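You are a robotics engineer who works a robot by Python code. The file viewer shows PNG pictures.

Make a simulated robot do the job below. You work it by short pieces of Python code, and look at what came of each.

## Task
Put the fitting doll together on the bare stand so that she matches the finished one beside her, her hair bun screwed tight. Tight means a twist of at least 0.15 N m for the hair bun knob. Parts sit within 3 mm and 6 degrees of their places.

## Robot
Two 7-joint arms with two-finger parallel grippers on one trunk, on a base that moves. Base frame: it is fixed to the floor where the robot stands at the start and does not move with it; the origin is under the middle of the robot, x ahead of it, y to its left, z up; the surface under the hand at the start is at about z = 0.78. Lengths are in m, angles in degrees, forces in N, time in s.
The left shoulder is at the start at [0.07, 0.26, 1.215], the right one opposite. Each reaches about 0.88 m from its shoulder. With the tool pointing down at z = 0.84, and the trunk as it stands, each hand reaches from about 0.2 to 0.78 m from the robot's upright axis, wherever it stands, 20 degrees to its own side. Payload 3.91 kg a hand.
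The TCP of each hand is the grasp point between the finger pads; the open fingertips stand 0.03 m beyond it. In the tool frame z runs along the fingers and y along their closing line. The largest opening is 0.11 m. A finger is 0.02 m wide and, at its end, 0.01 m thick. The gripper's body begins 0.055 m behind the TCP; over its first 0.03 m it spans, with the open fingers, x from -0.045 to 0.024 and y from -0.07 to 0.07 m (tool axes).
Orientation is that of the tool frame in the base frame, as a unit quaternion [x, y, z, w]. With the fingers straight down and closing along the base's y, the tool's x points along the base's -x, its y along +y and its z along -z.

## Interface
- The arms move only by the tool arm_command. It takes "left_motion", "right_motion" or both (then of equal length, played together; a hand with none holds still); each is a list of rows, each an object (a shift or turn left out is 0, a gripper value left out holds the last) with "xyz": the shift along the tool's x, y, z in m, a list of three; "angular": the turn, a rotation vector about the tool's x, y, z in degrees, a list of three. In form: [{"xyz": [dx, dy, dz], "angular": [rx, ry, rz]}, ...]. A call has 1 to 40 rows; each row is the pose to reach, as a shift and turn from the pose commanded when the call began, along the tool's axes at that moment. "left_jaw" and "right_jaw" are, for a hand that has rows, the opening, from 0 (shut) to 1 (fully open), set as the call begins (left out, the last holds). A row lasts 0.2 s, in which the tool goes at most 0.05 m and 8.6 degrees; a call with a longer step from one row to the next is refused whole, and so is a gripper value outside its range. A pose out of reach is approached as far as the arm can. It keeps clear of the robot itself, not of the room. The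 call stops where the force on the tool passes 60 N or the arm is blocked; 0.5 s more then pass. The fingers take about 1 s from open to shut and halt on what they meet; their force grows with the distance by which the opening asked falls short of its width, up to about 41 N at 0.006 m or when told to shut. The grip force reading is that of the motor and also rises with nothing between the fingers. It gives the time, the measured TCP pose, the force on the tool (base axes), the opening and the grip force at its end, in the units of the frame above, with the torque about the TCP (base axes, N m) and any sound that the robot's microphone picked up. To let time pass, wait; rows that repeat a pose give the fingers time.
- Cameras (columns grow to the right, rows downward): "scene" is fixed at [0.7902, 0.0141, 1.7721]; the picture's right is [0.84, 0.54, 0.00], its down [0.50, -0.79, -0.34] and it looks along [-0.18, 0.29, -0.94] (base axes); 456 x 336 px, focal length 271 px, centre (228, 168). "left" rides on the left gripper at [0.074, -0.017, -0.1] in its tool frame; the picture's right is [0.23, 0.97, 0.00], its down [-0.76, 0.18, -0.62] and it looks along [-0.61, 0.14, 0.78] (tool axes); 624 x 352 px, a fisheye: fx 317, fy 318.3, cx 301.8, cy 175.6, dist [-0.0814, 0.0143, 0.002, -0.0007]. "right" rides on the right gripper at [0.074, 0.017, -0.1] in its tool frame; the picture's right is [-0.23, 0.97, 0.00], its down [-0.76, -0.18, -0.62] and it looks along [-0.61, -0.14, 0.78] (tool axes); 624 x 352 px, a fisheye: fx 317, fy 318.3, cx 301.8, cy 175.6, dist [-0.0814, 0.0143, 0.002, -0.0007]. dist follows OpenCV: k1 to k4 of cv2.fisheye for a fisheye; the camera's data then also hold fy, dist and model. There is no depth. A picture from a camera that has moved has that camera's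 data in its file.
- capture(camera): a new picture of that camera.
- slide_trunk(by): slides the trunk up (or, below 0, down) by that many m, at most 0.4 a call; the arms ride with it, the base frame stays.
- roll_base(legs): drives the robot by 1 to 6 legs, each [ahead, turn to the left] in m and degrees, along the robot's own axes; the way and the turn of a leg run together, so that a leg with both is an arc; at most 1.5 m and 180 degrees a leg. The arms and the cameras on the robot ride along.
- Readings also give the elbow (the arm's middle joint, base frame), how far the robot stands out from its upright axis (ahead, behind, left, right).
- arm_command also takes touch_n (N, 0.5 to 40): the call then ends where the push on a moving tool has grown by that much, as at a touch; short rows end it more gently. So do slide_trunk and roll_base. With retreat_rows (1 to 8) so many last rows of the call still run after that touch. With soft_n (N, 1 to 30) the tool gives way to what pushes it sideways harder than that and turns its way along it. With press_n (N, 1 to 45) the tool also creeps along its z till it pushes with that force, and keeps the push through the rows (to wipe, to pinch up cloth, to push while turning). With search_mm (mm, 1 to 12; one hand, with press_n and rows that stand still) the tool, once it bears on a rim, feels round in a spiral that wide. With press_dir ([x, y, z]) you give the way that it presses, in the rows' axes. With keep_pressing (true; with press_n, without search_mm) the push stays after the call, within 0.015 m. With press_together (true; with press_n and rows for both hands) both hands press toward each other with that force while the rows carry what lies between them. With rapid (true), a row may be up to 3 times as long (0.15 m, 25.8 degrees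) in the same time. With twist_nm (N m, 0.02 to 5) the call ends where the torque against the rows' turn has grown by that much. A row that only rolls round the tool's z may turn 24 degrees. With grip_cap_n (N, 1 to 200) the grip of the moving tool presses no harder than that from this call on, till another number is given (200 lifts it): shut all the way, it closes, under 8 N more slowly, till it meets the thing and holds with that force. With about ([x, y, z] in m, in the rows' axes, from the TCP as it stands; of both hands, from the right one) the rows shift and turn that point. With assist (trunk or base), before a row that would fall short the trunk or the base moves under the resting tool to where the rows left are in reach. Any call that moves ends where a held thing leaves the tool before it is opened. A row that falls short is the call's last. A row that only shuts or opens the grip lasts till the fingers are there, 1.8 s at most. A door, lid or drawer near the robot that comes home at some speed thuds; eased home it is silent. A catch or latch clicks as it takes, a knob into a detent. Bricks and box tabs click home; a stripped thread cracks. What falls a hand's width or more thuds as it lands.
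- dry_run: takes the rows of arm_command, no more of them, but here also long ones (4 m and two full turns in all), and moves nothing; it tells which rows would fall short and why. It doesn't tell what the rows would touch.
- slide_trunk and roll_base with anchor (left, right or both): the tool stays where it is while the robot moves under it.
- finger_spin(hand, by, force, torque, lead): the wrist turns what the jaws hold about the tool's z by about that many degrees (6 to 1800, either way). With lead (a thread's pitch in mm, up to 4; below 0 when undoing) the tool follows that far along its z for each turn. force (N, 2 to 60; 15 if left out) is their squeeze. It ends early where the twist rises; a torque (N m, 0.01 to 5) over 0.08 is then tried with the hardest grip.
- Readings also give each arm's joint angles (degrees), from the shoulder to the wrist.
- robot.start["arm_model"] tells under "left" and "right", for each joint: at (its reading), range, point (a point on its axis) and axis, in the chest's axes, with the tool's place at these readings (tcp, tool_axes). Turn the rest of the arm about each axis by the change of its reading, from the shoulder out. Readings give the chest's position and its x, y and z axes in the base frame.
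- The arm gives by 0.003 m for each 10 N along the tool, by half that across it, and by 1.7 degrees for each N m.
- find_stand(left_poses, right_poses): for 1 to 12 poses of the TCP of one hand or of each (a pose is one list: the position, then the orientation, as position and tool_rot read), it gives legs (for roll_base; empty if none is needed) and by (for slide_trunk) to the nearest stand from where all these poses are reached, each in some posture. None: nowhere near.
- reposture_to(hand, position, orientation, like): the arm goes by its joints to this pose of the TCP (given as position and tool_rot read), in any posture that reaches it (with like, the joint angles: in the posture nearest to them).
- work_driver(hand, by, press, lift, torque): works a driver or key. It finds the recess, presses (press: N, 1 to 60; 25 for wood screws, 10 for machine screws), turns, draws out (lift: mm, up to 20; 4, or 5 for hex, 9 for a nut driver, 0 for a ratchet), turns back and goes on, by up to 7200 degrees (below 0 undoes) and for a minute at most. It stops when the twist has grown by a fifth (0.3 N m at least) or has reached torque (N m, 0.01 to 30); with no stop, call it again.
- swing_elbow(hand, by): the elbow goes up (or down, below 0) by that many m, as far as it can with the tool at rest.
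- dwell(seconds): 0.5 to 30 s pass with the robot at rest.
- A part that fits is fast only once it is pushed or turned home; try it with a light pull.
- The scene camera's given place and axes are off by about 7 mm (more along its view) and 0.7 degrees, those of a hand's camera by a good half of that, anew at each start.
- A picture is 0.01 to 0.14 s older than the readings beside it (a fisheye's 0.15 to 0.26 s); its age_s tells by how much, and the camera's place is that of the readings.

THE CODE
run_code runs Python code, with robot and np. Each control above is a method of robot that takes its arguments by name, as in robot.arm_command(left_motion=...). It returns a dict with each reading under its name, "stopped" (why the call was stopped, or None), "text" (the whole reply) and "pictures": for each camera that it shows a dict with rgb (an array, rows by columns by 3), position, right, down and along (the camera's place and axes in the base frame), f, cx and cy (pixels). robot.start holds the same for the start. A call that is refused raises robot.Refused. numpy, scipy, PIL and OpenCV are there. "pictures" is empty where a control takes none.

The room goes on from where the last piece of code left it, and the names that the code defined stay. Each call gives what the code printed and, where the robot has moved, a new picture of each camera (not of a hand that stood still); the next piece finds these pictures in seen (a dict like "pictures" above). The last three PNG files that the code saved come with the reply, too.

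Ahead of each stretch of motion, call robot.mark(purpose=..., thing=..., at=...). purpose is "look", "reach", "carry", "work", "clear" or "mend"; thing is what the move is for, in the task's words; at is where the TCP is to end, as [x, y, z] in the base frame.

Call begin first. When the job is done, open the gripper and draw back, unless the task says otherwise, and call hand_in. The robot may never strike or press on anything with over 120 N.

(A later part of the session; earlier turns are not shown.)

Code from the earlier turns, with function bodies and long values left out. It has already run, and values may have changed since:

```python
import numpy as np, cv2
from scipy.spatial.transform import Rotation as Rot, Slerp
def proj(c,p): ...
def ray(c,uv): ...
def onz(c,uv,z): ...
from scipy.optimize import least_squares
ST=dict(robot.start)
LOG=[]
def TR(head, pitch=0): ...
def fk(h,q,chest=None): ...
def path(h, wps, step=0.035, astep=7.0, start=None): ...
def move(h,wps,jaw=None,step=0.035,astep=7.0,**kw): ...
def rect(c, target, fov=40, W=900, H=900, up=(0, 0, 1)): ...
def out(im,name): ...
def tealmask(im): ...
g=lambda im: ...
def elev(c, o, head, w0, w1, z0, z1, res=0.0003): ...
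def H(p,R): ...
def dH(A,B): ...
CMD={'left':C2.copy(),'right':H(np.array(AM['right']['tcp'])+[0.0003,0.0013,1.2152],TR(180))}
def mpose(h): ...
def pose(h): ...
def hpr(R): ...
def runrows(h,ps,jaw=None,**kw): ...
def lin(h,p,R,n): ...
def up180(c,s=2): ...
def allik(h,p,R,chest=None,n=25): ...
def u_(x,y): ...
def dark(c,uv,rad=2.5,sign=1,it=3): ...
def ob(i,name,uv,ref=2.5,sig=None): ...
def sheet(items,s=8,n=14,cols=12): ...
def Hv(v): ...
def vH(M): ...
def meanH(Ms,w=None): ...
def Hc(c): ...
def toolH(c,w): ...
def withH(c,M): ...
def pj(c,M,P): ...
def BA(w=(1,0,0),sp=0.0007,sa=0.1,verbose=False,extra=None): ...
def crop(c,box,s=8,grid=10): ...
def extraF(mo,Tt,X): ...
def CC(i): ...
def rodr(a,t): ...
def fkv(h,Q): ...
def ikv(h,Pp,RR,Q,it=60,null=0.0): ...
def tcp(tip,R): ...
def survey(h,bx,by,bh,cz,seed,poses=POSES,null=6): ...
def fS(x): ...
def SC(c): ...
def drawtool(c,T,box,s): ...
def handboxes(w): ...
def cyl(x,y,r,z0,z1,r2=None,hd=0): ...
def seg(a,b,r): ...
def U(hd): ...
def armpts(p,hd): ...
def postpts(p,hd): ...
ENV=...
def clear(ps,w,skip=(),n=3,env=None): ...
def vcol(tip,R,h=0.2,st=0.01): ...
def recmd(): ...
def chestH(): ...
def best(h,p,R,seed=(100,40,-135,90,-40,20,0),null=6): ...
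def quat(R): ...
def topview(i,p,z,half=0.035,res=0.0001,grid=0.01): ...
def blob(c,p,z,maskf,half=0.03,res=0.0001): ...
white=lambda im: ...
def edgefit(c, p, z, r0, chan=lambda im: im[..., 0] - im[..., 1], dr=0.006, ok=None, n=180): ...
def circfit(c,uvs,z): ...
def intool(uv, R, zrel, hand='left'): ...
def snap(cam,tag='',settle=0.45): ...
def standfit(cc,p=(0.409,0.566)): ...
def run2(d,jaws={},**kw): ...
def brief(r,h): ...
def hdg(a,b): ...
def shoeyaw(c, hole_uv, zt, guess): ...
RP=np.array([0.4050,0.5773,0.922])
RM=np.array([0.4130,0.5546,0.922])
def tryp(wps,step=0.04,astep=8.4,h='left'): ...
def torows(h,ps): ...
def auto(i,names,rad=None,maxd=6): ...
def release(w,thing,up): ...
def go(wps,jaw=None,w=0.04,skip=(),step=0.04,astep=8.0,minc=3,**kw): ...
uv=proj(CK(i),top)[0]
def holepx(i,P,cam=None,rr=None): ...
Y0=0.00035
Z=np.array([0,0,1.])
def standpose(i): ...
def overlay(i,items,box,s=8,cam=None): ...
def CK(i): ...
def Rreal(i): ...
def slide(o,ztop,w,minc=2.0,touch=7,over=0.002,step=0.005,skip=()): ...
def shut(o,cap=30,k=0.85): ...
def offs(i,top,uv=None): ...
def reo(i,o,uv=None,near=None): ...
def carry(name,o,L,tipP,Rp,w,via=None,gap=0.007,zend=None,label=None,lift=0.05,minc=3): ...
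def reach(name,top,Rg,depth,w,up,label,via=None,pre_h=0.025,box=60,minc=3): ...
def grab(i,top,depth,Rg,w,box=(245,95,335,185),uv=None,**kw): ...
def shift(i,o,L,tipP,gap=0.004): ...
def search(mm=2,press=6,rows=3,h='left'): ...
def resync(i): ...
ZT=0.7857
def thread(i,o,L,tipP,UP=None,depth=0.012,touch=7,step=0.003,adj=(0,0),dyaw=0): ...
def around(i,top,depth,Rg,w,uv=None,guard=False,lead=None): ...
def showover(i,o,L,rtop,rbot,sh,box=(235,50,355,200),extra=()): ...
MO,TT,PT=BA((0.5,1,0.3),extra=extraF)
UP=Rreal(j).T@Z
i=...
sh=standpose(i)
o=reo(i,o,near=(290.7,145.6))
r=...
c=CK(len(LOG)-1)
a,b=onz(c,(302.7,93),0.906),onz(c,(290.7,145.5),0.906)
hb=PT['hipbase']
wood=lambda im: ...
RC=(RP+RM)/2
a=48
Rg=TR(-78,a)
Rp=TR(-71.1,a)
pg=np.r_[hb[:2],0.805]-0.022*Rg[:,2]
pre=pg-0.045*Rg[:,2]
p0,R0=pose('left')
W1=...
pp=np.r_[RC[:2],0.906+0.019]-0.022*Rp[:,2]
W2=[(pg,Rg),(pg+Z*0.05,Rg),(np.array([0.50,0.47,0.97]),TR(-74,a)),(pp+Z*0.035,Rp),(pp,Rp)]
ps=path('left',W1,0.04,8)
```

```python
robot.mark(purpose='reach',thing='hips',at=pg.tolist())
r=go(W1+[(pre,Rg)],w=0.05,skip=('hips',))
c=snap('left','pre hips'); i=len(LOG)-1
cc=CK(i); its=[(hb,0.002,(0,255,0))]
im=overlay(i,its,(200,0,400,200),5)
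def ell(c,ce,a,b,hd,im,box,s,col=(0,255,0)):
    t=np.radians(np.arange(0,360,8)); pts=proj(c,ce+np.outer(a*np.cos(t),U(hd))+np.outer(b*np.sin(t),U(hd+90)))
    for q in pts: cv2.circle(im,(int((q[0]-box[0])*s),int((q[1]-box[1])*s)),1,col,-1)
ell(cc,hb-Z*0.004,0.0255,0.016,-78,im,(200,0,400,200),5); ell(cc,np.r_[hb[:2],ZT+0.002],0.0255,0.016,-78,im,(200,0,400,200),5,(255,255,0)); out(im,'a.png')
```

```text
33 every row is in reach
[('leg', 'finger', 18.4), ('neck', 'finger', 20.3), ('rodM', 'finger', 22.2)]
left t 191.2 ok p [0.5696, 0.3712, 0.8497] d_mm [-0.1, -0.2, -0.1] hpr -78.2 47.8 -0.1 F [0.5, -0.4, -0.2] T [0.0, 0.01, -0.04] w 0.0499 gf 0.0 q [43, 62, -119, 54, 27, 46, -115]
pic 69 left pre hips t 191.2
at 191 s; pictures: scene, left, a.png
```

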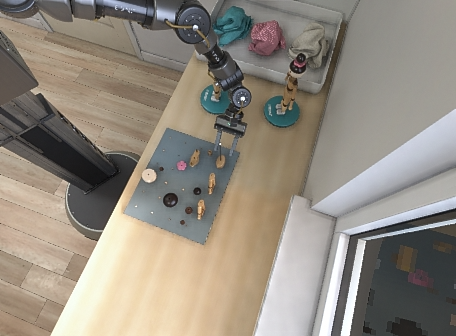

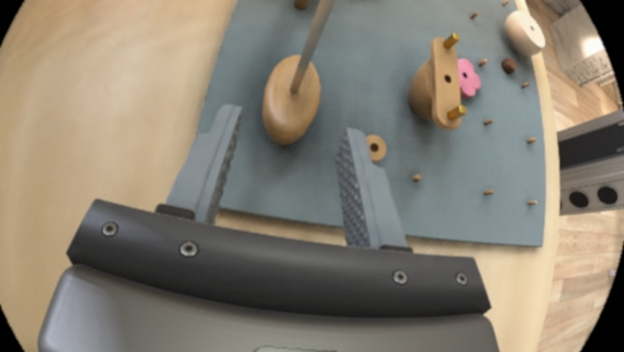

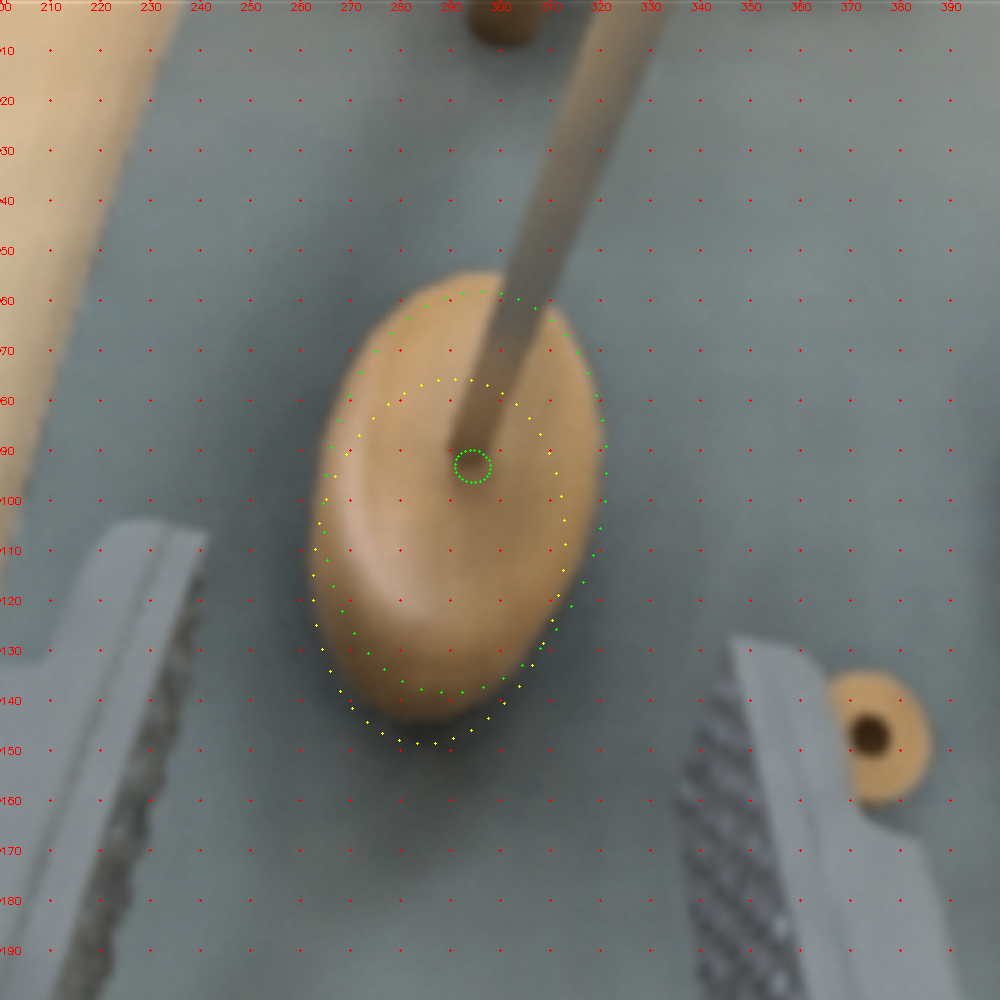

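```python
t=onz(CK(i),(293.7,90.2),hb[2]); print(t-hb)
pg=np.r_[t[:2],0.8055]-0.022*Rg[:,2]-Y0*Rg[:,1]; d=Rg[:,2]
r=move('left',[(pg-0.02*d,Rg,0.014),(pg-0.004*d,Rg,0.008),(pg-0.001*d,Rg),(pg,Rg)],jaw=0.045/0.11)
c=snap('left','around hips'); i=len(LOG)-1; box=(220,30,380,190)
cc=CK(i); im=overlay(i,[(t,0.002,(0,255,0))],box,6); ell(cc,t-Z*0.004,0.0255,0.016,-78,im,box,6); ell(cc,np.r_[t[:2],ZT+0.002],0.0255,0.016,-78,im,box,6,(255,255,0)); out(im,'a.png')
```

```text
[ 0.00115924 -0.00159513  0.        ]
left t 192.5 ok p [0.5784, 0.3368, 0.819] d_mm [0.2, -0.4, -1.2] hpr -78.2 47.8 -0.1 F [0.4, 0.5, -0.4] T [0.02, -0.01, 0.02] w 0.0447 gf 0.0 q [40, 56, -116, 48, 26, 44, -114]
pic 70 left around hips t 192.5
at 193 s; pictures: scene, left, a.png
```

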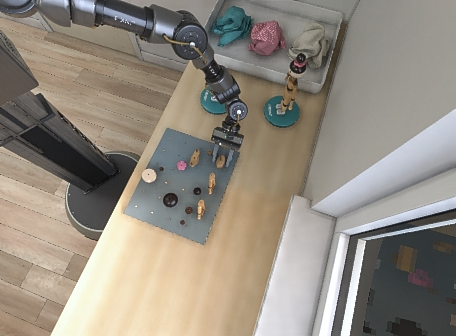

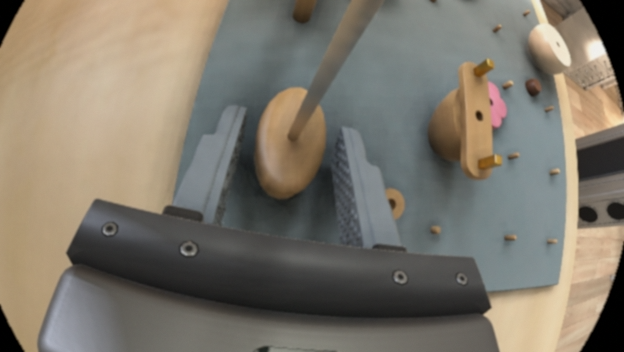

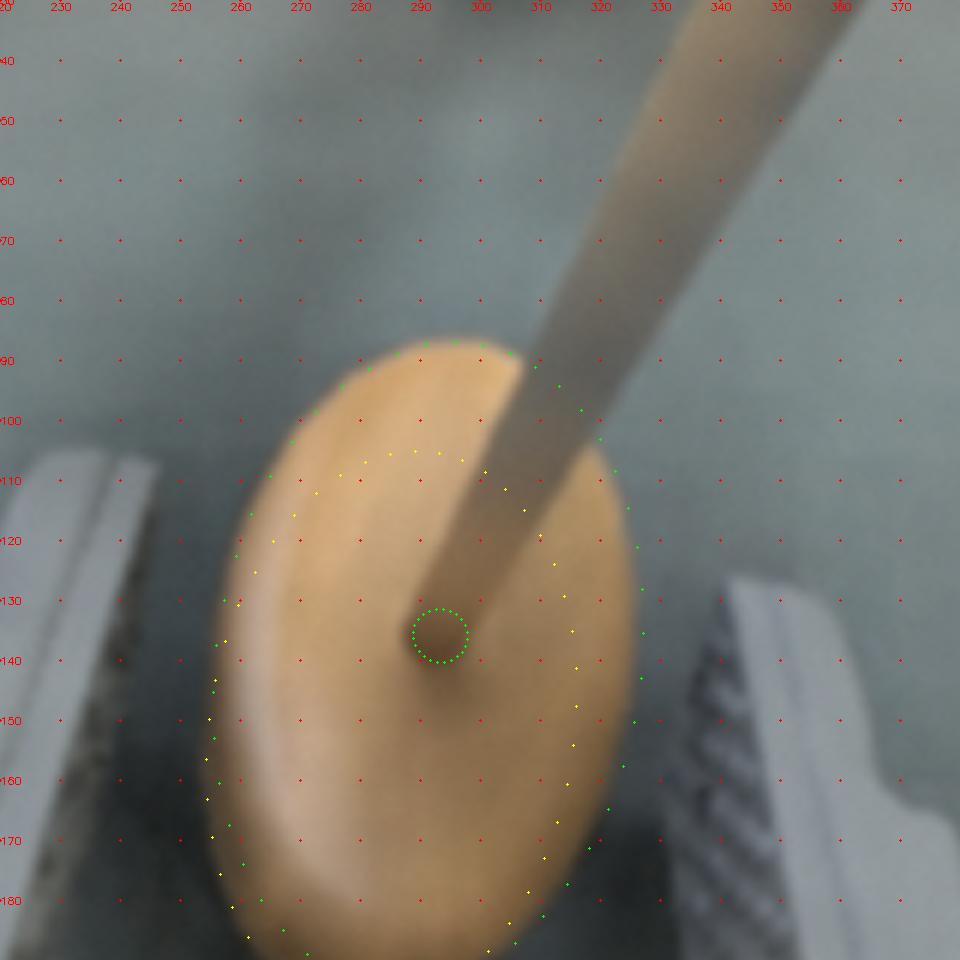

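```python
o=offs(i,t,uv=(292.7,135.7))
p,R=pose('left'); r=runrows('left',[(p,R)]*2,jaw=0,grip_cap_n=200); c=snap('left','gripped'); j=len(LOG)-1; UP=Rreal(j).T@Z; Rpick=Rreal(j)
box=(220,30,380,210); out(np.hstack([crop(LOG[i],box,4),crop(LOG[j],box,4)]),'b.png')
Lh=hb[2]-ZT
i=carry('hips',o,Lh,RC,Rp,0.032,via=[(np.array([0.545,0.39,0.93]),TR(-77,a)),(np.array([0.46,0.51,0.985]),TR(-73,a))],zend=0.937,label='hips',gap=0.008,lift=0.045)
sh=standpose(i)
def showhips(i,sh):
    cc=CK(i); p,R=pose('left'); t=p+Rreal(i)@o; box=(200,50,400,250)
    its=[(t,0.0024,(0,255,0))]
    for q in(RP,RM): its+=[(q+sh,0.001,(255,0,255)),(np.r_[q[:2],0.906]+sh,0.0116,(0,255,255)),(np.r_[q[:2],0.8555]+sh,0.0094,(0,255,255))]
    im=overlay(i,its,box,5); ell(cc,t-Z*0.004,0.0255,0.016,-71.1,im,box,5); ell(cc,t-Z*(Lh-0.002),0.025,0.016,-71.1,im,box,5,(255,255,0)); out(im,'a.png')
showhips(i,sh)
```

```text
px [292.7 135.7] in tool mm [ 8.1 -0.  14.8]
left t 193.5 ok p [0.5793, 0.3362, 0.8199] d_mm [1.1, -1.0, -0.3] hpr -78.3 47.9 -0.0 F [-0.6, 0.5, 0.3] T [0.02, 0.0, -0.04] w 0.0307 gf 40.8 q [41, 56, -117, 49, 26, 44, -114]
pic 71 left gripped t 193.5
16 every row is in reach
[('rodP', 'finger', 22.6), ('rodM', 'finger', 22.9), ('leg', 'finger', 30.0)]
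left t 197.5 ok p [0.4022, 0.5829, 0.9629] d_mm [-1.5, 1.4, -1.6] hpr -71.2 47.9 -0.3 F [-0.7, 0.2, 0.6] T [0.0, 0.01, -0.01] w 0.0307 gf 41.3 q [-10, 77, -92, 39, 81, 53, -82]
pic 72 left over hips t 197.5
stand shift mm [-2.3 -0.6 11.6] res 0.13 n 29
at 197 s; pictures: scene, left, b.png, a.png
```

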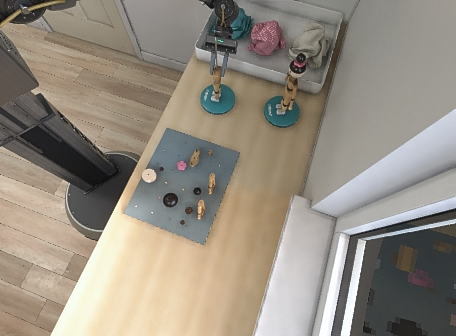

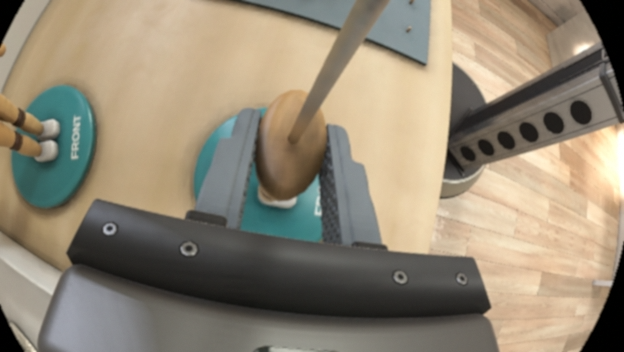

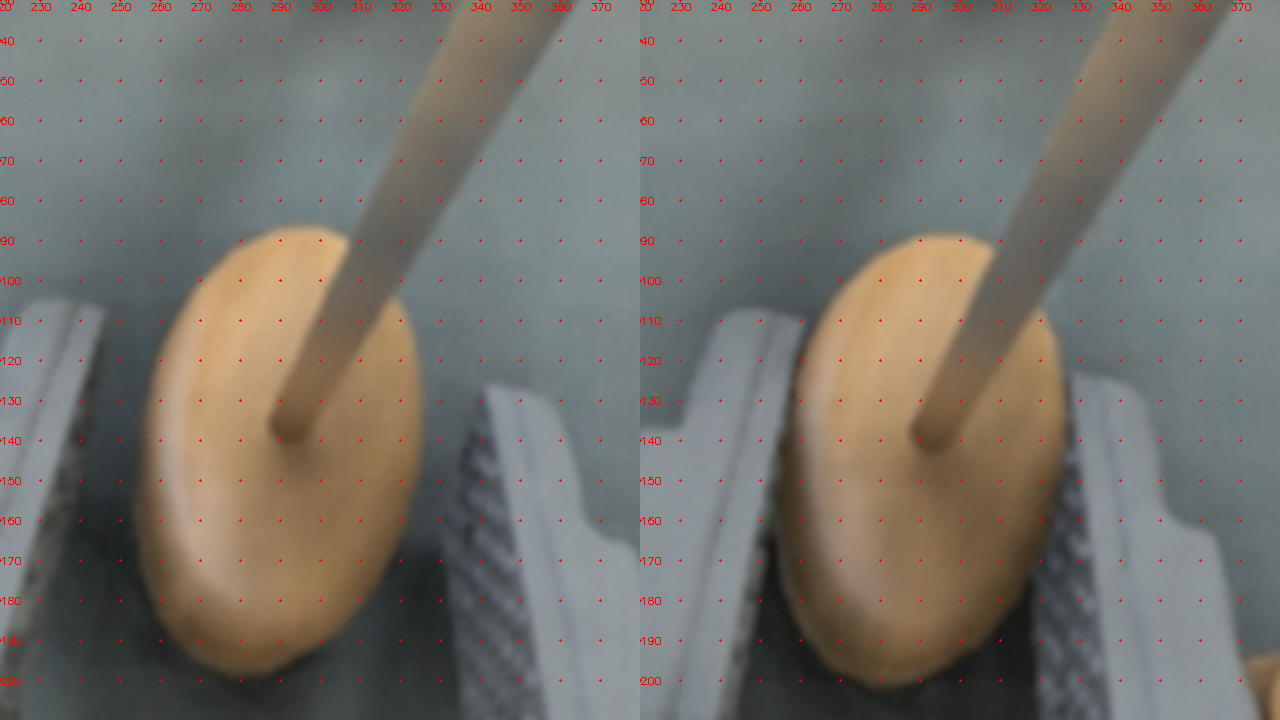

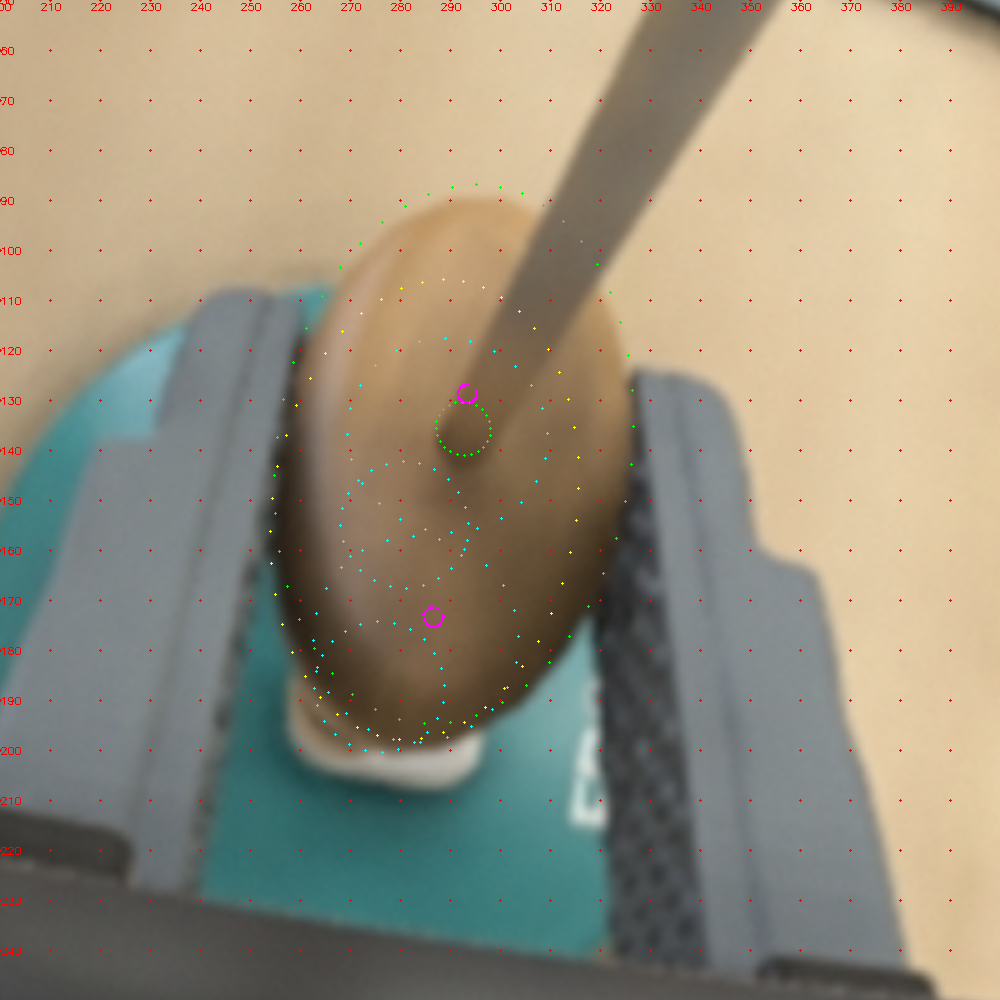

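```python
okrim=lambda v:v[:10].mean()<-22 and v[-10:].mean()>6
def rimfit(cc,p,dr=0.009):
    e=edgefit(cc,p,0.792,0.074,ok=okrim,dr=dr); return e
FS=[]
for k in (22,23,28,29,34,41,47,56,62,67):
    cc=CK(k); e=rimfit(cc,(0.675,0.652),0.012); x,res,n=circfit(cc,e,0.792); x0,_,_=standfit(cc); print(k,(x[:2]-x0[:2]+[0.409,0.5659]).round(4),x[2].round(4),round(res,2),n)
out(crop(LOG[72],(380,0,460,90),8,10),'a.png'); out(np.hstack([crop(LOG[69],(460,160,560,260),6),crop(LOG[70],(480,200,580,300),6)]),'b.png')
```

```text
22 [0.6655 0.6581] 0.0735 0.28 86
code26:15: RuntimeWarning: Mean of empty slice.
  Q=np.array([onz(c,uv,z)[:2] for uv in uvs]); s=least_squares(lambda x:(np.linalg.norm(Q-x[:2],axis=1)-x[2])*1000,np.r_[Q.mean(0),0.07],loss='cauchy',f_scale=0.3)
numpy/_core/_methods.py:144: RuntimeWarning: invalid value encountered in scalar divide
  ret = ret.dtype.type(ret / rcount)
Traceback (most recent call last):
  File "code75", line 7, in <module>
    cc=CK(k); e=rimfit(cc,(0.675,0.652),0.012); x,res,n=circfit(cc,e,0.792); x0,_,_=standfit(cc); print(k,(x[:2]-x0[:2]+[0.409,0.5659]).round(4),x[2].round(4),round(res,2),n)
                                                        ~~~~~~~^^^^^^^^^^^^
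  File "code26", line 15, in circfit
    Q=np.array([onz(c,uv,z)[:2] for uv in uvs]); s=least_squares(lambda x:(np.linalg.norm(Q-x[:2],axis=1)-x[2])*1000,np.r_[Q.mean(0),0.07],loss='cauchy',f_scale=0.3)
                                                   ~~~~~~~~~~~~~^^^^^^^^^^^^^^^^^^^^^^^^^^^^^^^^^^^^^^^^^^^^^^^^^^^^^^^^^^^^^^^^^^^^^^^^^^^^^^^^^^^^^^^^^^^^^^^^^^^^^
ValueError: Initial guess is outside of provided bounds
at 197 s; pictures: none, as the robot has not moved
```

```python
FS=[]
for k in (20,22,28,29,34,41,47,48,56,62,67):
    cc=CK(k); e=rimfit(cc,(0.666,0.657),0.011)
    if len(e)<30: continue
    x,res,n=circfit(cc,e,0.792); x0,_,_=standfit(cc); kk=0.0742/x0[2]; cp=cc['position'][:2]
    v=(x[:2]-x0[:2])*kk+[0.409,0.5659]; FS.append(v); print(k,v.round(4),(x[2]*kk).round(4),round(res,2),n)
FC=np.mean(FS,0); print(FC,np.std(FS,0))
# letter F corners and shoe edge in the canonical frame, from close picture 23
c=CK(23); sh23=standpose(23)
Fb=onz(c,(377.3,161.7),0.792+sh23[2])-sh23; Ft=onz(c,(359.8,159.6),0.792+sh23[2])-sh23; print(Fb,Ft)
out(np.hstack([crop(LOG[72],(300,170,340,230),12,5),crop(LOG[23],(345,110,385,170),12,5)]),'a.png')
```

```text
20 [0.6667 0.6588] 0.0746 0.48 156
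22 [0.6666 0.659 ] 0.0744 0.41 154
28 [0.6665 0.6587] 0.0749 0.67 156
29 [0.6661 0.6587] 0.0749 0.69 156
34 [0.6672 0.6592] 0.075 0.58 156
41 [0.6666 0.6591] 0.0749 0.73 156
47 [0.6673 0.6588] 0.0747 0.59 157
48 [0.6667 0.6588] 0.0752 0.7 154
56 [0.6665 0.659 ] 0.0749 0.65 155
62 [0.6665 0.6597] 0.0752 0.67 155
67 [0.6667 0.6593] 0.0749 0.68 155
[0.66665465 0.65899977] [0.00032441 0.00028445]
stand shift mm [0.3 0.3 0.2] res 0.08 n 90
[0.34570081 0.57097954 0.792     ] [0.35558524 0.57406544 0.792     ]
at 197 s; pictures: a.png
```

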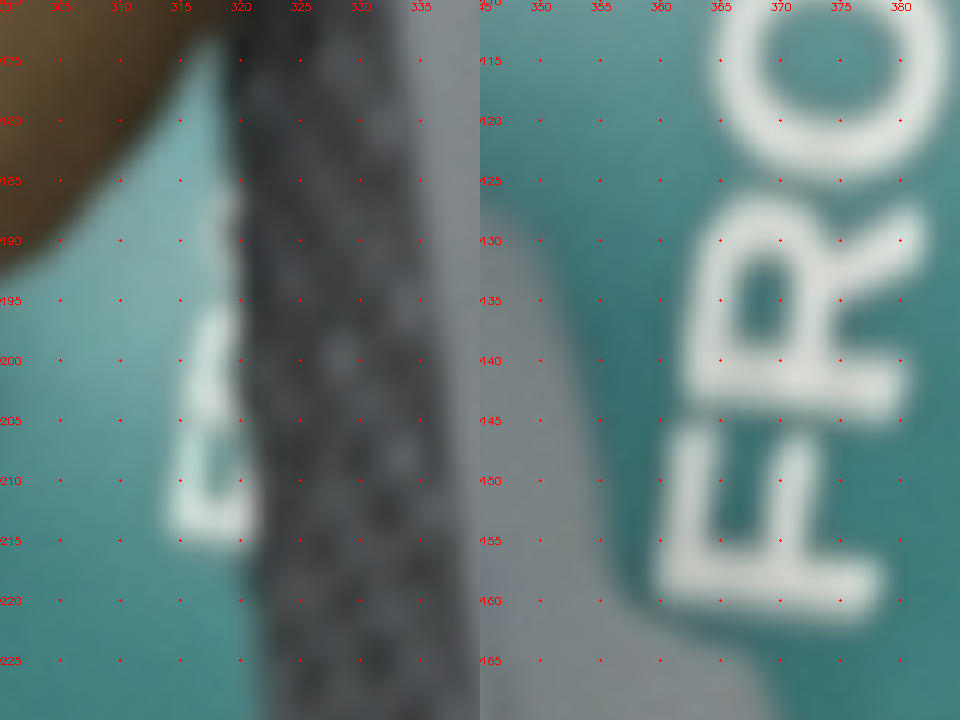

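```python
Ft=onz(CK(23),(359.4,159.9),0.792+sh23[2])-sh23
SC0=np.array([0.4090,0.5659])
def locate(i,pts=(),sa=0.15,useF=True,own=True):
    # canonical tool pose of picture i from the stands' rims and known points
    c=LOG[i]; cc=CK(i); T0=Hc(cc)@np.linalg.inv(MO['left'])
    e1=rimfit(cc,SC0,0.007) if own else []; e2=rimfit(cc,FC,0.008) if useF else []
    I4=withH(c,np.eye(4)); d1=np.array([ray(I4,uv) for uv in e1]).reshape(-1,3); d2=np.array([ray(I4,uv) for uv in e2]).reshape(-1,3)
    def Tx(x): return H(T0[:3,3]+x[:3]*0.001,Rot.from_rotvec(np.radians(x[3:]*sa)).as_matrix()@T0[:3,:3])
    def f(x):
        M=Tx(x)@MO['left']; r=[x[:3]/4,x[3:]]
        for d,ce,rad,sg in((d1,SC0,0.0742,0.00015*max(1,len(d1)/12)**.5),(d2,FC,0.0748,0.0006*max(1,len(d2)/8)**.5)):
            if len(d):
                w=d@M[:3,:3].T; Q=M[:3,3]+w*((0.792-M[2,3])/w[:,2])[:,None]; r.append((np.linalg.norm(Q[:,:2]-ce,axis=1)-rad)/sg)
        for P_,uv,sg in pts: r.append((pj(c,M,P_)[0]-uv)/sg)
        return np.concatenate(r)
    s=least_squares(f,np.zeros(6),loss='soft_l1'); sd=np.sqrt(np.diag(np.linalg.inv(s.jac.T@s.jac)))
    print('locate: tool - cmd mm',s.x[:3].round(1),'rot',(s.x[3:]*sa).round(2),'sd',sd[:3].round(1),'n',len(d1),len(d2),'pt res',s.fun[len(s.fun)-2*len(pts):].round(1))
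    return Tx(s.x)
T=locate(72,[(Ft,(313.6,215.3),0.4)])
for k in (57,62,67): locate(k)
sh=CMD['left'][:3,3]-T[:3,3]; o=reo(72,o,uv=(292.7,138.3)); showhips(72,sh)
print(T[:3,3]+T[:3,:3]@o-Z*Lh-RC)
```

```text
locate: tool - cmd mm [-0.3  1.8 -0.6] rot [ 0.03  0.05 -0.05] sd [0.3 0.5 0.9] n 33 157 pt res [ 1.7 -1.4]
locate: tool - cmd mm [0.8 1.9 0.9] rot [ 0.05 -0.21 -0.06] sd [0.3 0.4 0.2] n 149 118 pt res []
locate: tool - cmd mm [0.1 1.8 2.1] rot [-0.03  0.1  -0.1 ] sd [0.4 0.5 0.2] n 126 156 pt res []
locate: tool - cmd mm [0.5 0.9 0.9] rot [-0.02  0.09 -0.04] sd [0.4 0.5 0.2] n 135 157 pt res []
px [292.7 138.3] in tool mm [ 7.3  0.2 13.9]
[-0.00089323  0.00283627  0.00734476]
at 197 s; pictures: a.png
```

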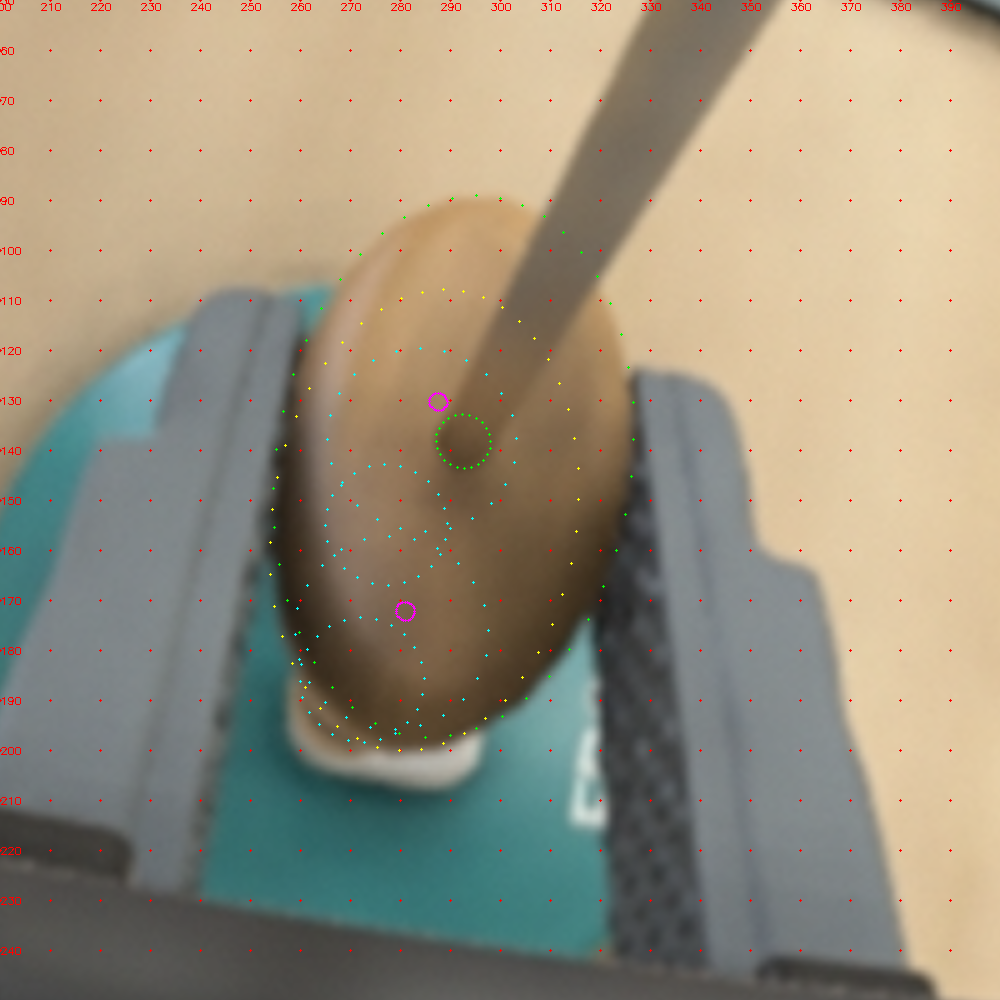

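```python
r=thread(72,o,Lh,RC+sh,UP,depth=0.019,touch=7,step=0.002)
c=snap('left','hips down'); i=len(LOG)-1
T=locate(i); sh=CMD['left'][:3,3]-T[:3,3]; showhips(i,sh); print('foot centre - rods mid',(T[:3,3]+T[:3,:3]@o-Z*Lh-RC).round(4))
```

```text
tilt fix deg 0.21
foot to tip mm [ 0.9 -2.8 -7.3]
left t 201.3 STOP p [0.4054, 0.579, 0.9431] d_mm [0.8, 0.4, -0.0] hpr -71.2 47.9 -0.0 F [0.6, -0.2, 0.6] T [0.02, 0.03, 0.03] w 0.0307 gf 40.8 q [-15, 76, -79, 43, 67, 58, -94]
   > heard: snap
   > stopped in row 16 (left hand): the force on the tool changed by as much as was asked; the commanded pose now lies on the row's line, as far along as the tool got
foot below tip mm 14.0
pic 73 left hips down t 201.3
locate: tool - cmd mm [-0.7  1.8 -1. ] rot [ 0.07 -0.06 -0.1 ] sd [0.3 0.5 0.9] n 41 141 pt res []
foot centre - rods mid [-0.0004  0.     -0.0144]
at 201 s; pictures: scene, left, a.png
```

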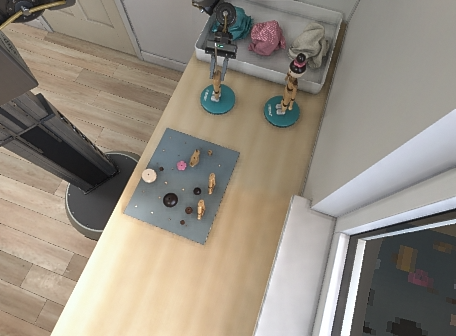

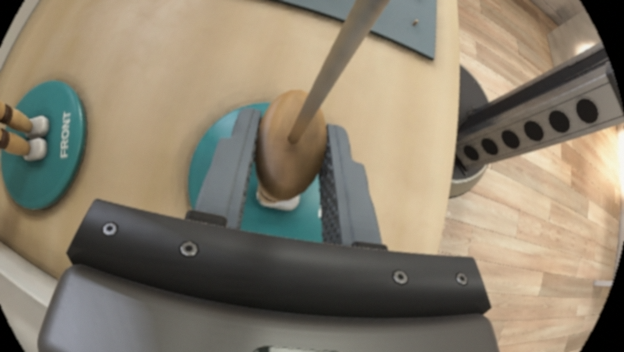

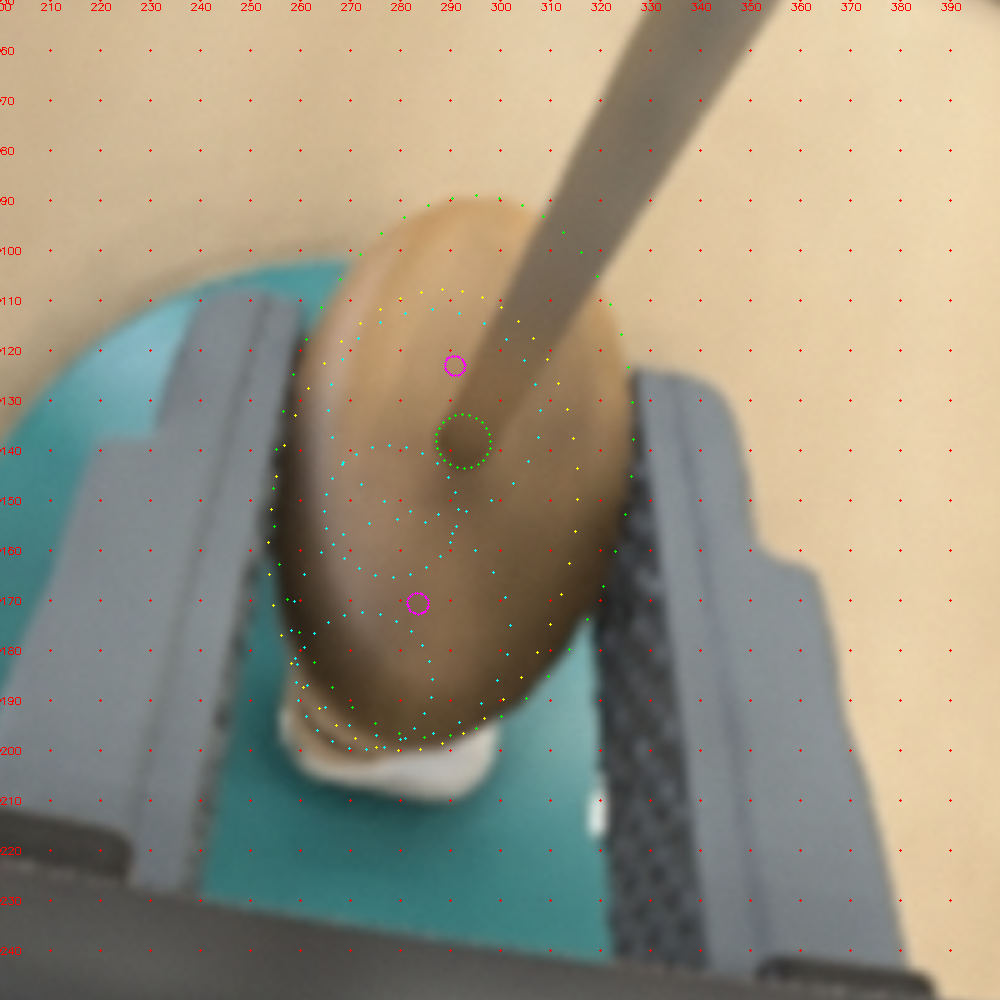

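```python
p,R=pose('left'); robot.mark(purpose='work',thing='hips',at=p.tolist())
r=move('left',[(p-Z*0.006,R)],step=0.0015,touch_n=14)
p1,R=pose('left')
r=move('left',[(np.r_[p1[:2],p[2]+0.003],R)],step=0.001,touch_n=3)
c=snap('left','hips pulled'); i=len(LOG)-1
T=locate(i); print('foot centre - rods mid',(T[:3,3]+T[:3,:3]@o-Z*Lh-RC).round(4))
```

```text
left t 202.8 STOP p [0.4055, 0.579, 0.9431] d_mm [0.9, 0.4, -0.0] hpr -71.2 47.9 -0.0 F [-1.6, -2.2, 1.8] T [-0.05, 0.0, -0.06] w 0.0307 gf 41.0 q [-16, 76, -78, 42, 67, 59, -93]
   > stopped in row 4 (left hand): the force on the tool changed by as much as was asked; the commanded pose now lies on the row's line, as far along as the tool got
left t 203.9 STOP p [0.4055, 0.579, 0.9431] d_mm [0.9, 0.4, -0.0] hpr -71.2 47.9 -0.0 F [0.1, -0.3, 0.4] T [0.0, -0.03, -0.03] w 0.0307 gf 40.9 q [-15, 76, -79, 43, 67, 58, -93]
   > stopped in row 3 (left hand): the force on the tool changed by as much as was asked; the commanded pose now lies on the row's line, as far along as the tool got
pic 74 left hips pulled t 203.9
locate: tool - cmd mm [-0.7  1.8 -0.8] rot [ 0.07 -0.05 -0.1 ] sd [0.3 0.5 0.9] n 41 141 pt res []
foot centre - rods mid [-0.0004 -0.     -0.0142]
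at 204 s; pictures: scene
```

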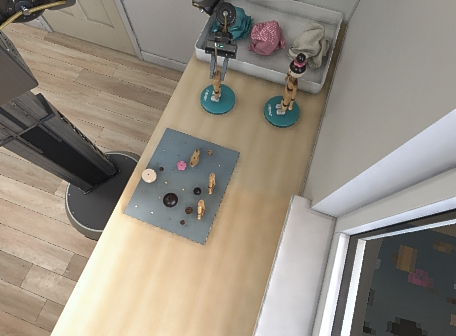

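```python
p0,R0=release(0.046,'hips',0.03)
ENV['body']=cyl(*RC[:2],.0255,.907,.9385,.016,109); ENV['spine']=cyl(*RC[:2],.0025,.9385,1.096)
for k in('rodP','rodM'): ENV.pop(k,None)
print(PT['waist'])
for hd in(-60,-30,0,20,40,60):
    R=TR(hd,24); print(hd,clear(vcol(PT['waist']*[1,1,0]+Z*0.793+0.003*U(hd),R),0.036,('waist',),2),best('left',tcp(PT['waist']-Z*0.007,R),R)[0],best('left',np.r_[RC[:2],1.14]-0.01*U(hd),R)[0],best('left',np.r_[RC[:2],0.985]-0.01*U(hd),R)[0])
```

```text
left t 204.4 ok p [0.4056, 0.5792, 0.943] d_mm [1.0, 0.6, -0.1] hpr -71.2 47.9 -0.0 F [-0.1, 1.2, 0.6] T [0.0, -0.01, 0.02] w 0.0457 gf 0.0 q [-15, 76, -79, 43, 67, 58, -93]
[0.58435441 0.10180592 0.80062781]
-60 [('armA', 'body', -6.6), ('postA', 'body', -5.3)] [  46.3   45.4  -88.3   82.   -29.5  -17.6 -110.9] [  57.4  121.4  -86.6  101.2  -47.2   30.8 -141.3] [  69.4  107.7 -121.3   90.8  -24.5   25.1 -142.2]
-30 [('cap2', 'finger', 8.1), ('postA', 'finger', 9.5)] [ 41.2  43.5 -82.4  87.3 -29.6 -37.6 -84.3] [  70.   127.3  -91.1  111.4  -47.3   14.5 -111.2] [  90.8  118.9 -127.9   99.8  -32.8    6.2 -121. ]
0 [('cap2', 'finger', 10.8), ('pegs', 'finger', 18.6)] [ 45.9  37.3 -87.3  86.  -40.7 -50.9 -43.9] [ 75.  129.2 -91.4 121.2 -50.4  -3.7 -78.4] [  94.9  122.8 -129.5  109.   -32.1  -13.5  -92.7]
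20 [('cap2', 'finger', 8.9), ('pegs', 'finger', 20.9)] [ 55.2  29.6 -99.7  80.3 -54.5 -48.7  -5.6] [ 71.6 126.9 -89.2 126.3 -53.3 -14.5 -52.7] [  95.   120.8 -130.8  113.5  -33.3  -26.3  -69.8]
40 [('cap2', 'finger', 12.7), ('armA', 'finger', 16.4)] [  62.3   20.8 -111.9   72.3  -62.8  -37.5   26.2] [ 62.3 121.9 -83.2 129.4 -58.5 -21.8 -23.3] [  86.7  112.6 -129.1  116.2  -34.9  -35.6  -39.5]
60 [('armA', 'finger', 10.4), ('postA', 'finger', 11.4)] [  64.9   14.2 -117.8   62.3  -66.7  -24.6   46.5] [ 52.9 115.6 -73.8 129.8 -69.5 -23.3   7.1] [  62.9  101.9 -111.8  116.3  -41.6  -38.2   -3.5]
at 204 s; pictures: scene, left
```

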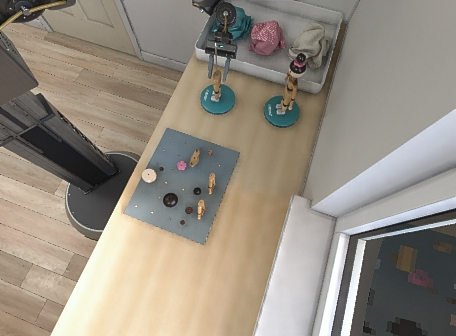

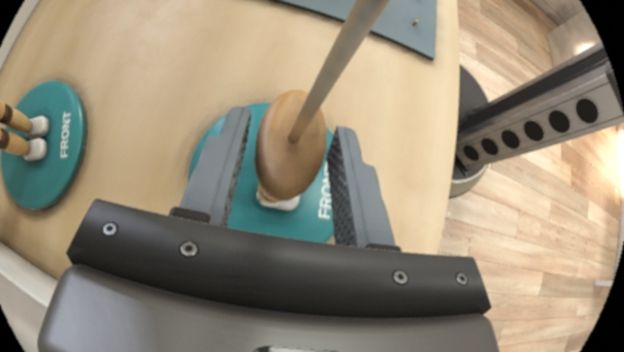

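```python
Rg=TR(40,24); top=PT['waist'].copy(); pre=tcp(top+Z*0.03,Rg)
robot.mark(purpose='reach',thing='waist',at=tcp(top-Z*0.008,Rg).tolist())
ub=-U(-71)
wps=[(p0+ub*0.008+Z*0.008,R0,0.012),(p0+ub*0.045+Z*0.07,R0,0.035),(p0+ub*0.045+Z*0.20+[0.02,0,0],TR(-62,36)),(np.array([0.45,0.53,1.15]),TR(-35,26)),(np.array([0.52,0.27,1.0]),TR(20,24)),(pre+[-0.008,0.02,0.05],TR(38,24)),(pre+[-0.001,0.003,0.018],Rg,0.035),(pre+Z*0.006,Rg),(pre+Z*0.001,Rg),(pre,Rg)]
r=go(wps,w=0.046,jaw=0.046/0.11)
c=snap('left','pre waist'); i=len(LOG)-1; uv=proj(CK(i),top)[0]; print(uv); out(crop(c,(uv[0]-60,uv[1]-60,uv[0]+60,uv[1]+60),7),'a.png')
```

```text
30 left hand would fall short: row 6, 7, 8, 9, 10, 11, 12, 13, 14, 15, 16, 20, 21, 22, 23, 24, 25, 26, 27, 28, 29, 30 (row 6: joint 1, 5 at its end (1 is at the shoulder); short by 0.028 m and 3.0 degree
[('body', 'finger', 11.2), ('spine', 'finger', 19.9), ('armA', 'finger', 22.2)]
Traceback (most recent call last):
  File "code81", line 6, in <module>
    r=go(wps,w=0.046,jaw=0.046/0.11)
  File "code41", line 9, in go
    if not ok or cl[0][2]<minc: raise RuntimeError('path not ok')
                                ^^^^^^^^^^^^^^^^^^^^^^^^^^^^^^^^^
RuntimeError: path not ok
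at 204 s; pictures: scene
```

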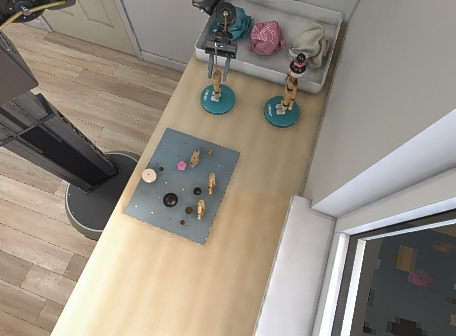

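```python
def follow(ps,h='left',q0=None,null=1.0):
    q=np.array([ST[h+'_joint angles'] if q0 is None else q0],float); Ci=np.linalg.inv(chestH()); o=[]
    for p,R in ps:
        T=Ci@H(p,R); q,err,mg,el=ikv(h,T[None,:3,3],T[None,:3,:3],q,it=12,null=null); o.append(q[0].copy())
    return np.array(o)
def armclear(ps,h='left',keys=('spine','doll')):
    Q=follow(ps,h); _,_,pts,_=fkv(h,Q); C=chestH(); pts=pts@C[:3,:3].T+C[:3,3]; res={}
    for k in keys:
        if k not in ENV: continue
        E=ENV[k][ENV[k][:,2]>ENV[k][:,2].max()-0.1][::3]; b=9
        for a_,b_,r_ in((3,4,0.06),(4,5,0.055)):
            for s in np.linspace(0,1,8):
                c_=pts[:,a_]*(1-s)+pts[:,b_]*s; b=min(b,np.linalg.norm(c_[:,None]-E[None],axis=2).min()-r_)
        res[k]=round(b*1000)
    return res,Q[-1].round().tolist()
tail=[(pre+[-0.008,0.02,0.05],TR(38,24)),(pre+[-0.001,0.003,0.018],Rg,0.035),(pre+Z*0.006,Rg),(pre+Z*0.001,Rg),(pre,Rg)]
head_=[(p0+ub*0.008+Z*0.008,R0,0.012)]
cands={
'A':[(p0+ub*0.02+Z*0.06,TR(-71,38)),(p0+ub*0.02+Z*0.19,TR(-65,20)),(np.array([0.45,0.53,1.15]),TR(-35,15)),(np.array([0.52,0.27,1.0]),TR(20,24))],
'B':[(p0+ub*0.04+Z*0.03,R0),(np.array([0.48,0.63,1.03]),TR(-65,36)),(np.array([0.52,0.52,1.06]),TR(-45,25)),(np.array([0.53,0.27,0.99]),TR(20,24))],
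'C':[(p0+ub*0.04+Z*0.03,R0),(np.array([0.30,0.60,1.0]),TR(-60,35)),(np.array([0.30,0.45,1.0]),TR(-30,24)),(np.array([0.48,0.25,0.97]),TR(20,24))],
'D':[(p0+ub*0.03+Z*0.03,TR(-71,42)),(p0+ub*0.04+Z*0.10+[0.03,0,0],TR(-55,25)),(np.array([0.47,0.60,1.14]),TR(-35,15)),(np.array([0.52,0.27,1.0]),TR(20,24))]}
for k,v in cands.items():
    print(k); ps,ok=tryp(head_+v+tail,0.04,8); print(clear(ps[1:],0.046,n=2),armclear(ps))
```

```text
A
29 every row is in reach
[('body', 'finger', 12.5), ('spine', 'finger', 16.1)] ({'spine': 101, 'doll': 234}, [-97.0, 174.0, 25.0, 85.0, -44.0, -17.0, 55.0])
B
28 every row is in reach
[('spine', 'finger', 15.7), ('armA', 'finger', 21.2)] ({'spine': 84, 'doll': 160}, [45.0, 25.0, -67.0, 75.0, -84.0, -62.0, 12.0])
C
26 every row is in reach
[('body', 'finger', 21.2), ('armA', 'finger', 22.2)] ({'spine': 97, 'doll': 238}, [48.0, 26.0, -75.0, 76.0, -82.0, -57.0, 16.0])
D
28 every row is in reach
[('spine', 'finger', 10.9), ('body', 'finger', 16.5)] ({'spine': 105, 'doll': 228}, [-99.0, 171.0, 31.0, 84.0, -48.0, -19.0, 52.0])
at 204 s; pictures: scene
```

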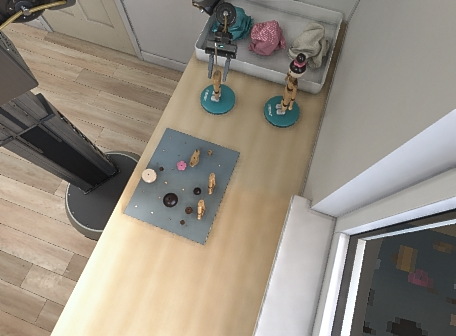

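```python
r=go(head_+cands['C']+tail,w=0.046,jaw=0.038/0.11)
c=snap('left','pre waist'); i=len(LOG)-1; uv=proj(CK(i),top)[0]; print(uv); out(crop(c,(uv[0]-60,uv[1]-60,uv[0]+60,uv[1]+60),7),'a.png')
```

```text
26 every row is in reach
[('body', 'finger', 21.2), ('armA', 'finger', 22.2), ('waist', 'finger', 28.2)]
left t 210.7 ok p [0.5725, 0.0949, 0.8548] d_mm [-2.5, 0.9, -3.2] hpr 39.8 24.4 0.1 F [-0.2, 0.8, 0.8] T [-0.03, -0.02, -0.01] w 0.0377 gf 0.0 q [68, 21, -117, 80, -66, -35, 35]
pic 75 left pre waist t 210.7
[286.9064754 126.7481969]
at 211 s; pictures: scene, left, a.png
```

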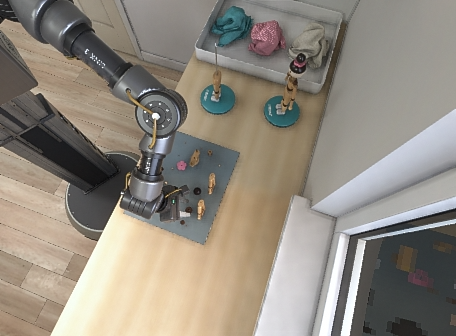

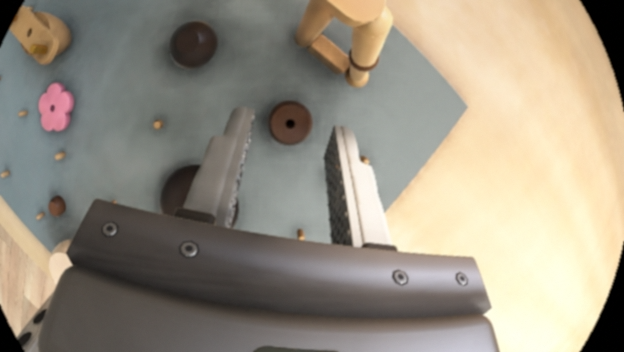

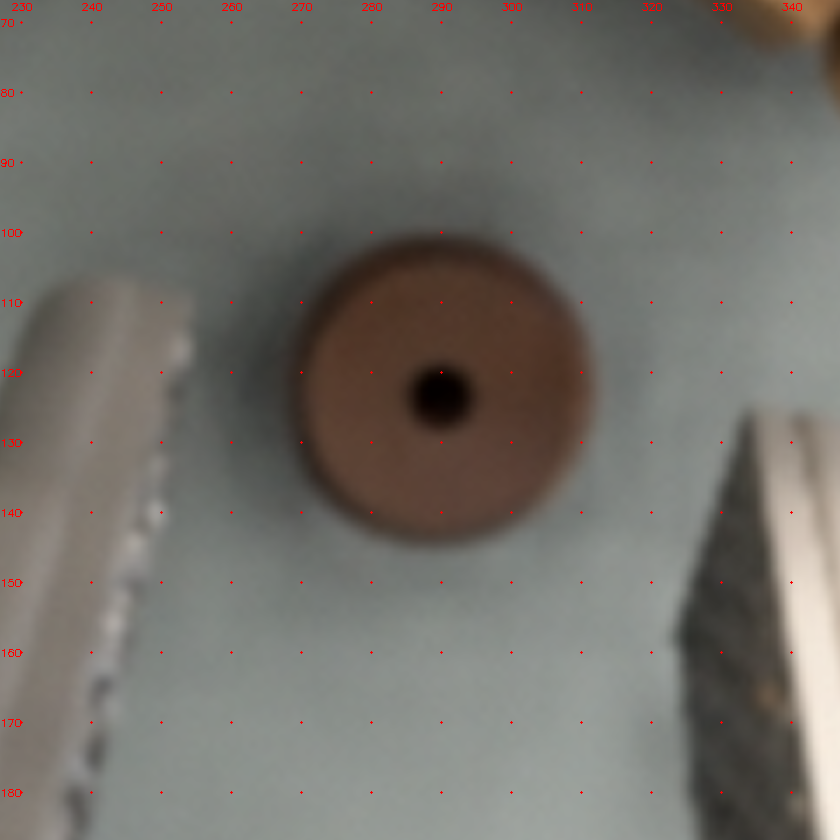

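```python
def lowgrab(i,uv,ztop,Rg,w,lead=0.003,zt=0.8205,rr=5):
    t=onz(CK(i),uv,ztop+ (LOG[i]['cmd'][2,3]-toolH(LOG[i],(1,1,0.5))[2,3])); u=np.r_[Rg[:2,0],0]; u/=np.linalg.norm(u)
    dz=t[2]-ztop
    pg=tcp(t+lead*u,Rg)-Y0*Rg[:,1]; pg[2]=zt+dz; p0,_=pose('left'); print(t.round(4),pg.round(4))
    r=move('left',[(np.r_[pg[:2],p0[2]-0.014],Rg,0.005),(pg+Z*0.003,Rg,0.005),(pg+Z*0.001,Rg),(pg,Rg)],touch_n=3,jaw=w/0.11)
    snap('left','around'); return t
t=lowgrab(i,dark(LOG[i],(290,123.5),5.5),0.8005,Rg,0.036,zt=0.8215); i=len(LOG)-1
o=offs(i,t,uv=holepx(i,t,rr=6.5)); out(crop(LOG[i],(235,85,355,185),8),'a.png')
```

```text
[0.587  0.1026 0.8025] [0.5797 0.0969 0.8235]
left t 213.0 ok p [0.5781, 0.0952, 0.8217] d_mm [-1.6, -1.7, -1.8] hpr 39.8 24.4 0.1 F [0.4, 0.1, -0.7] T [-0.01, 0.01, -0.03] w 0.0358 gf 0.0 q [65, 20, -118, 73, -60, -34, 29]
pic 76 left around t 213.0
px [287.9 145.6] in tool mm [-2.2 -0.3 22.1]
at 213 s; pictures: scene, left, a.png
```

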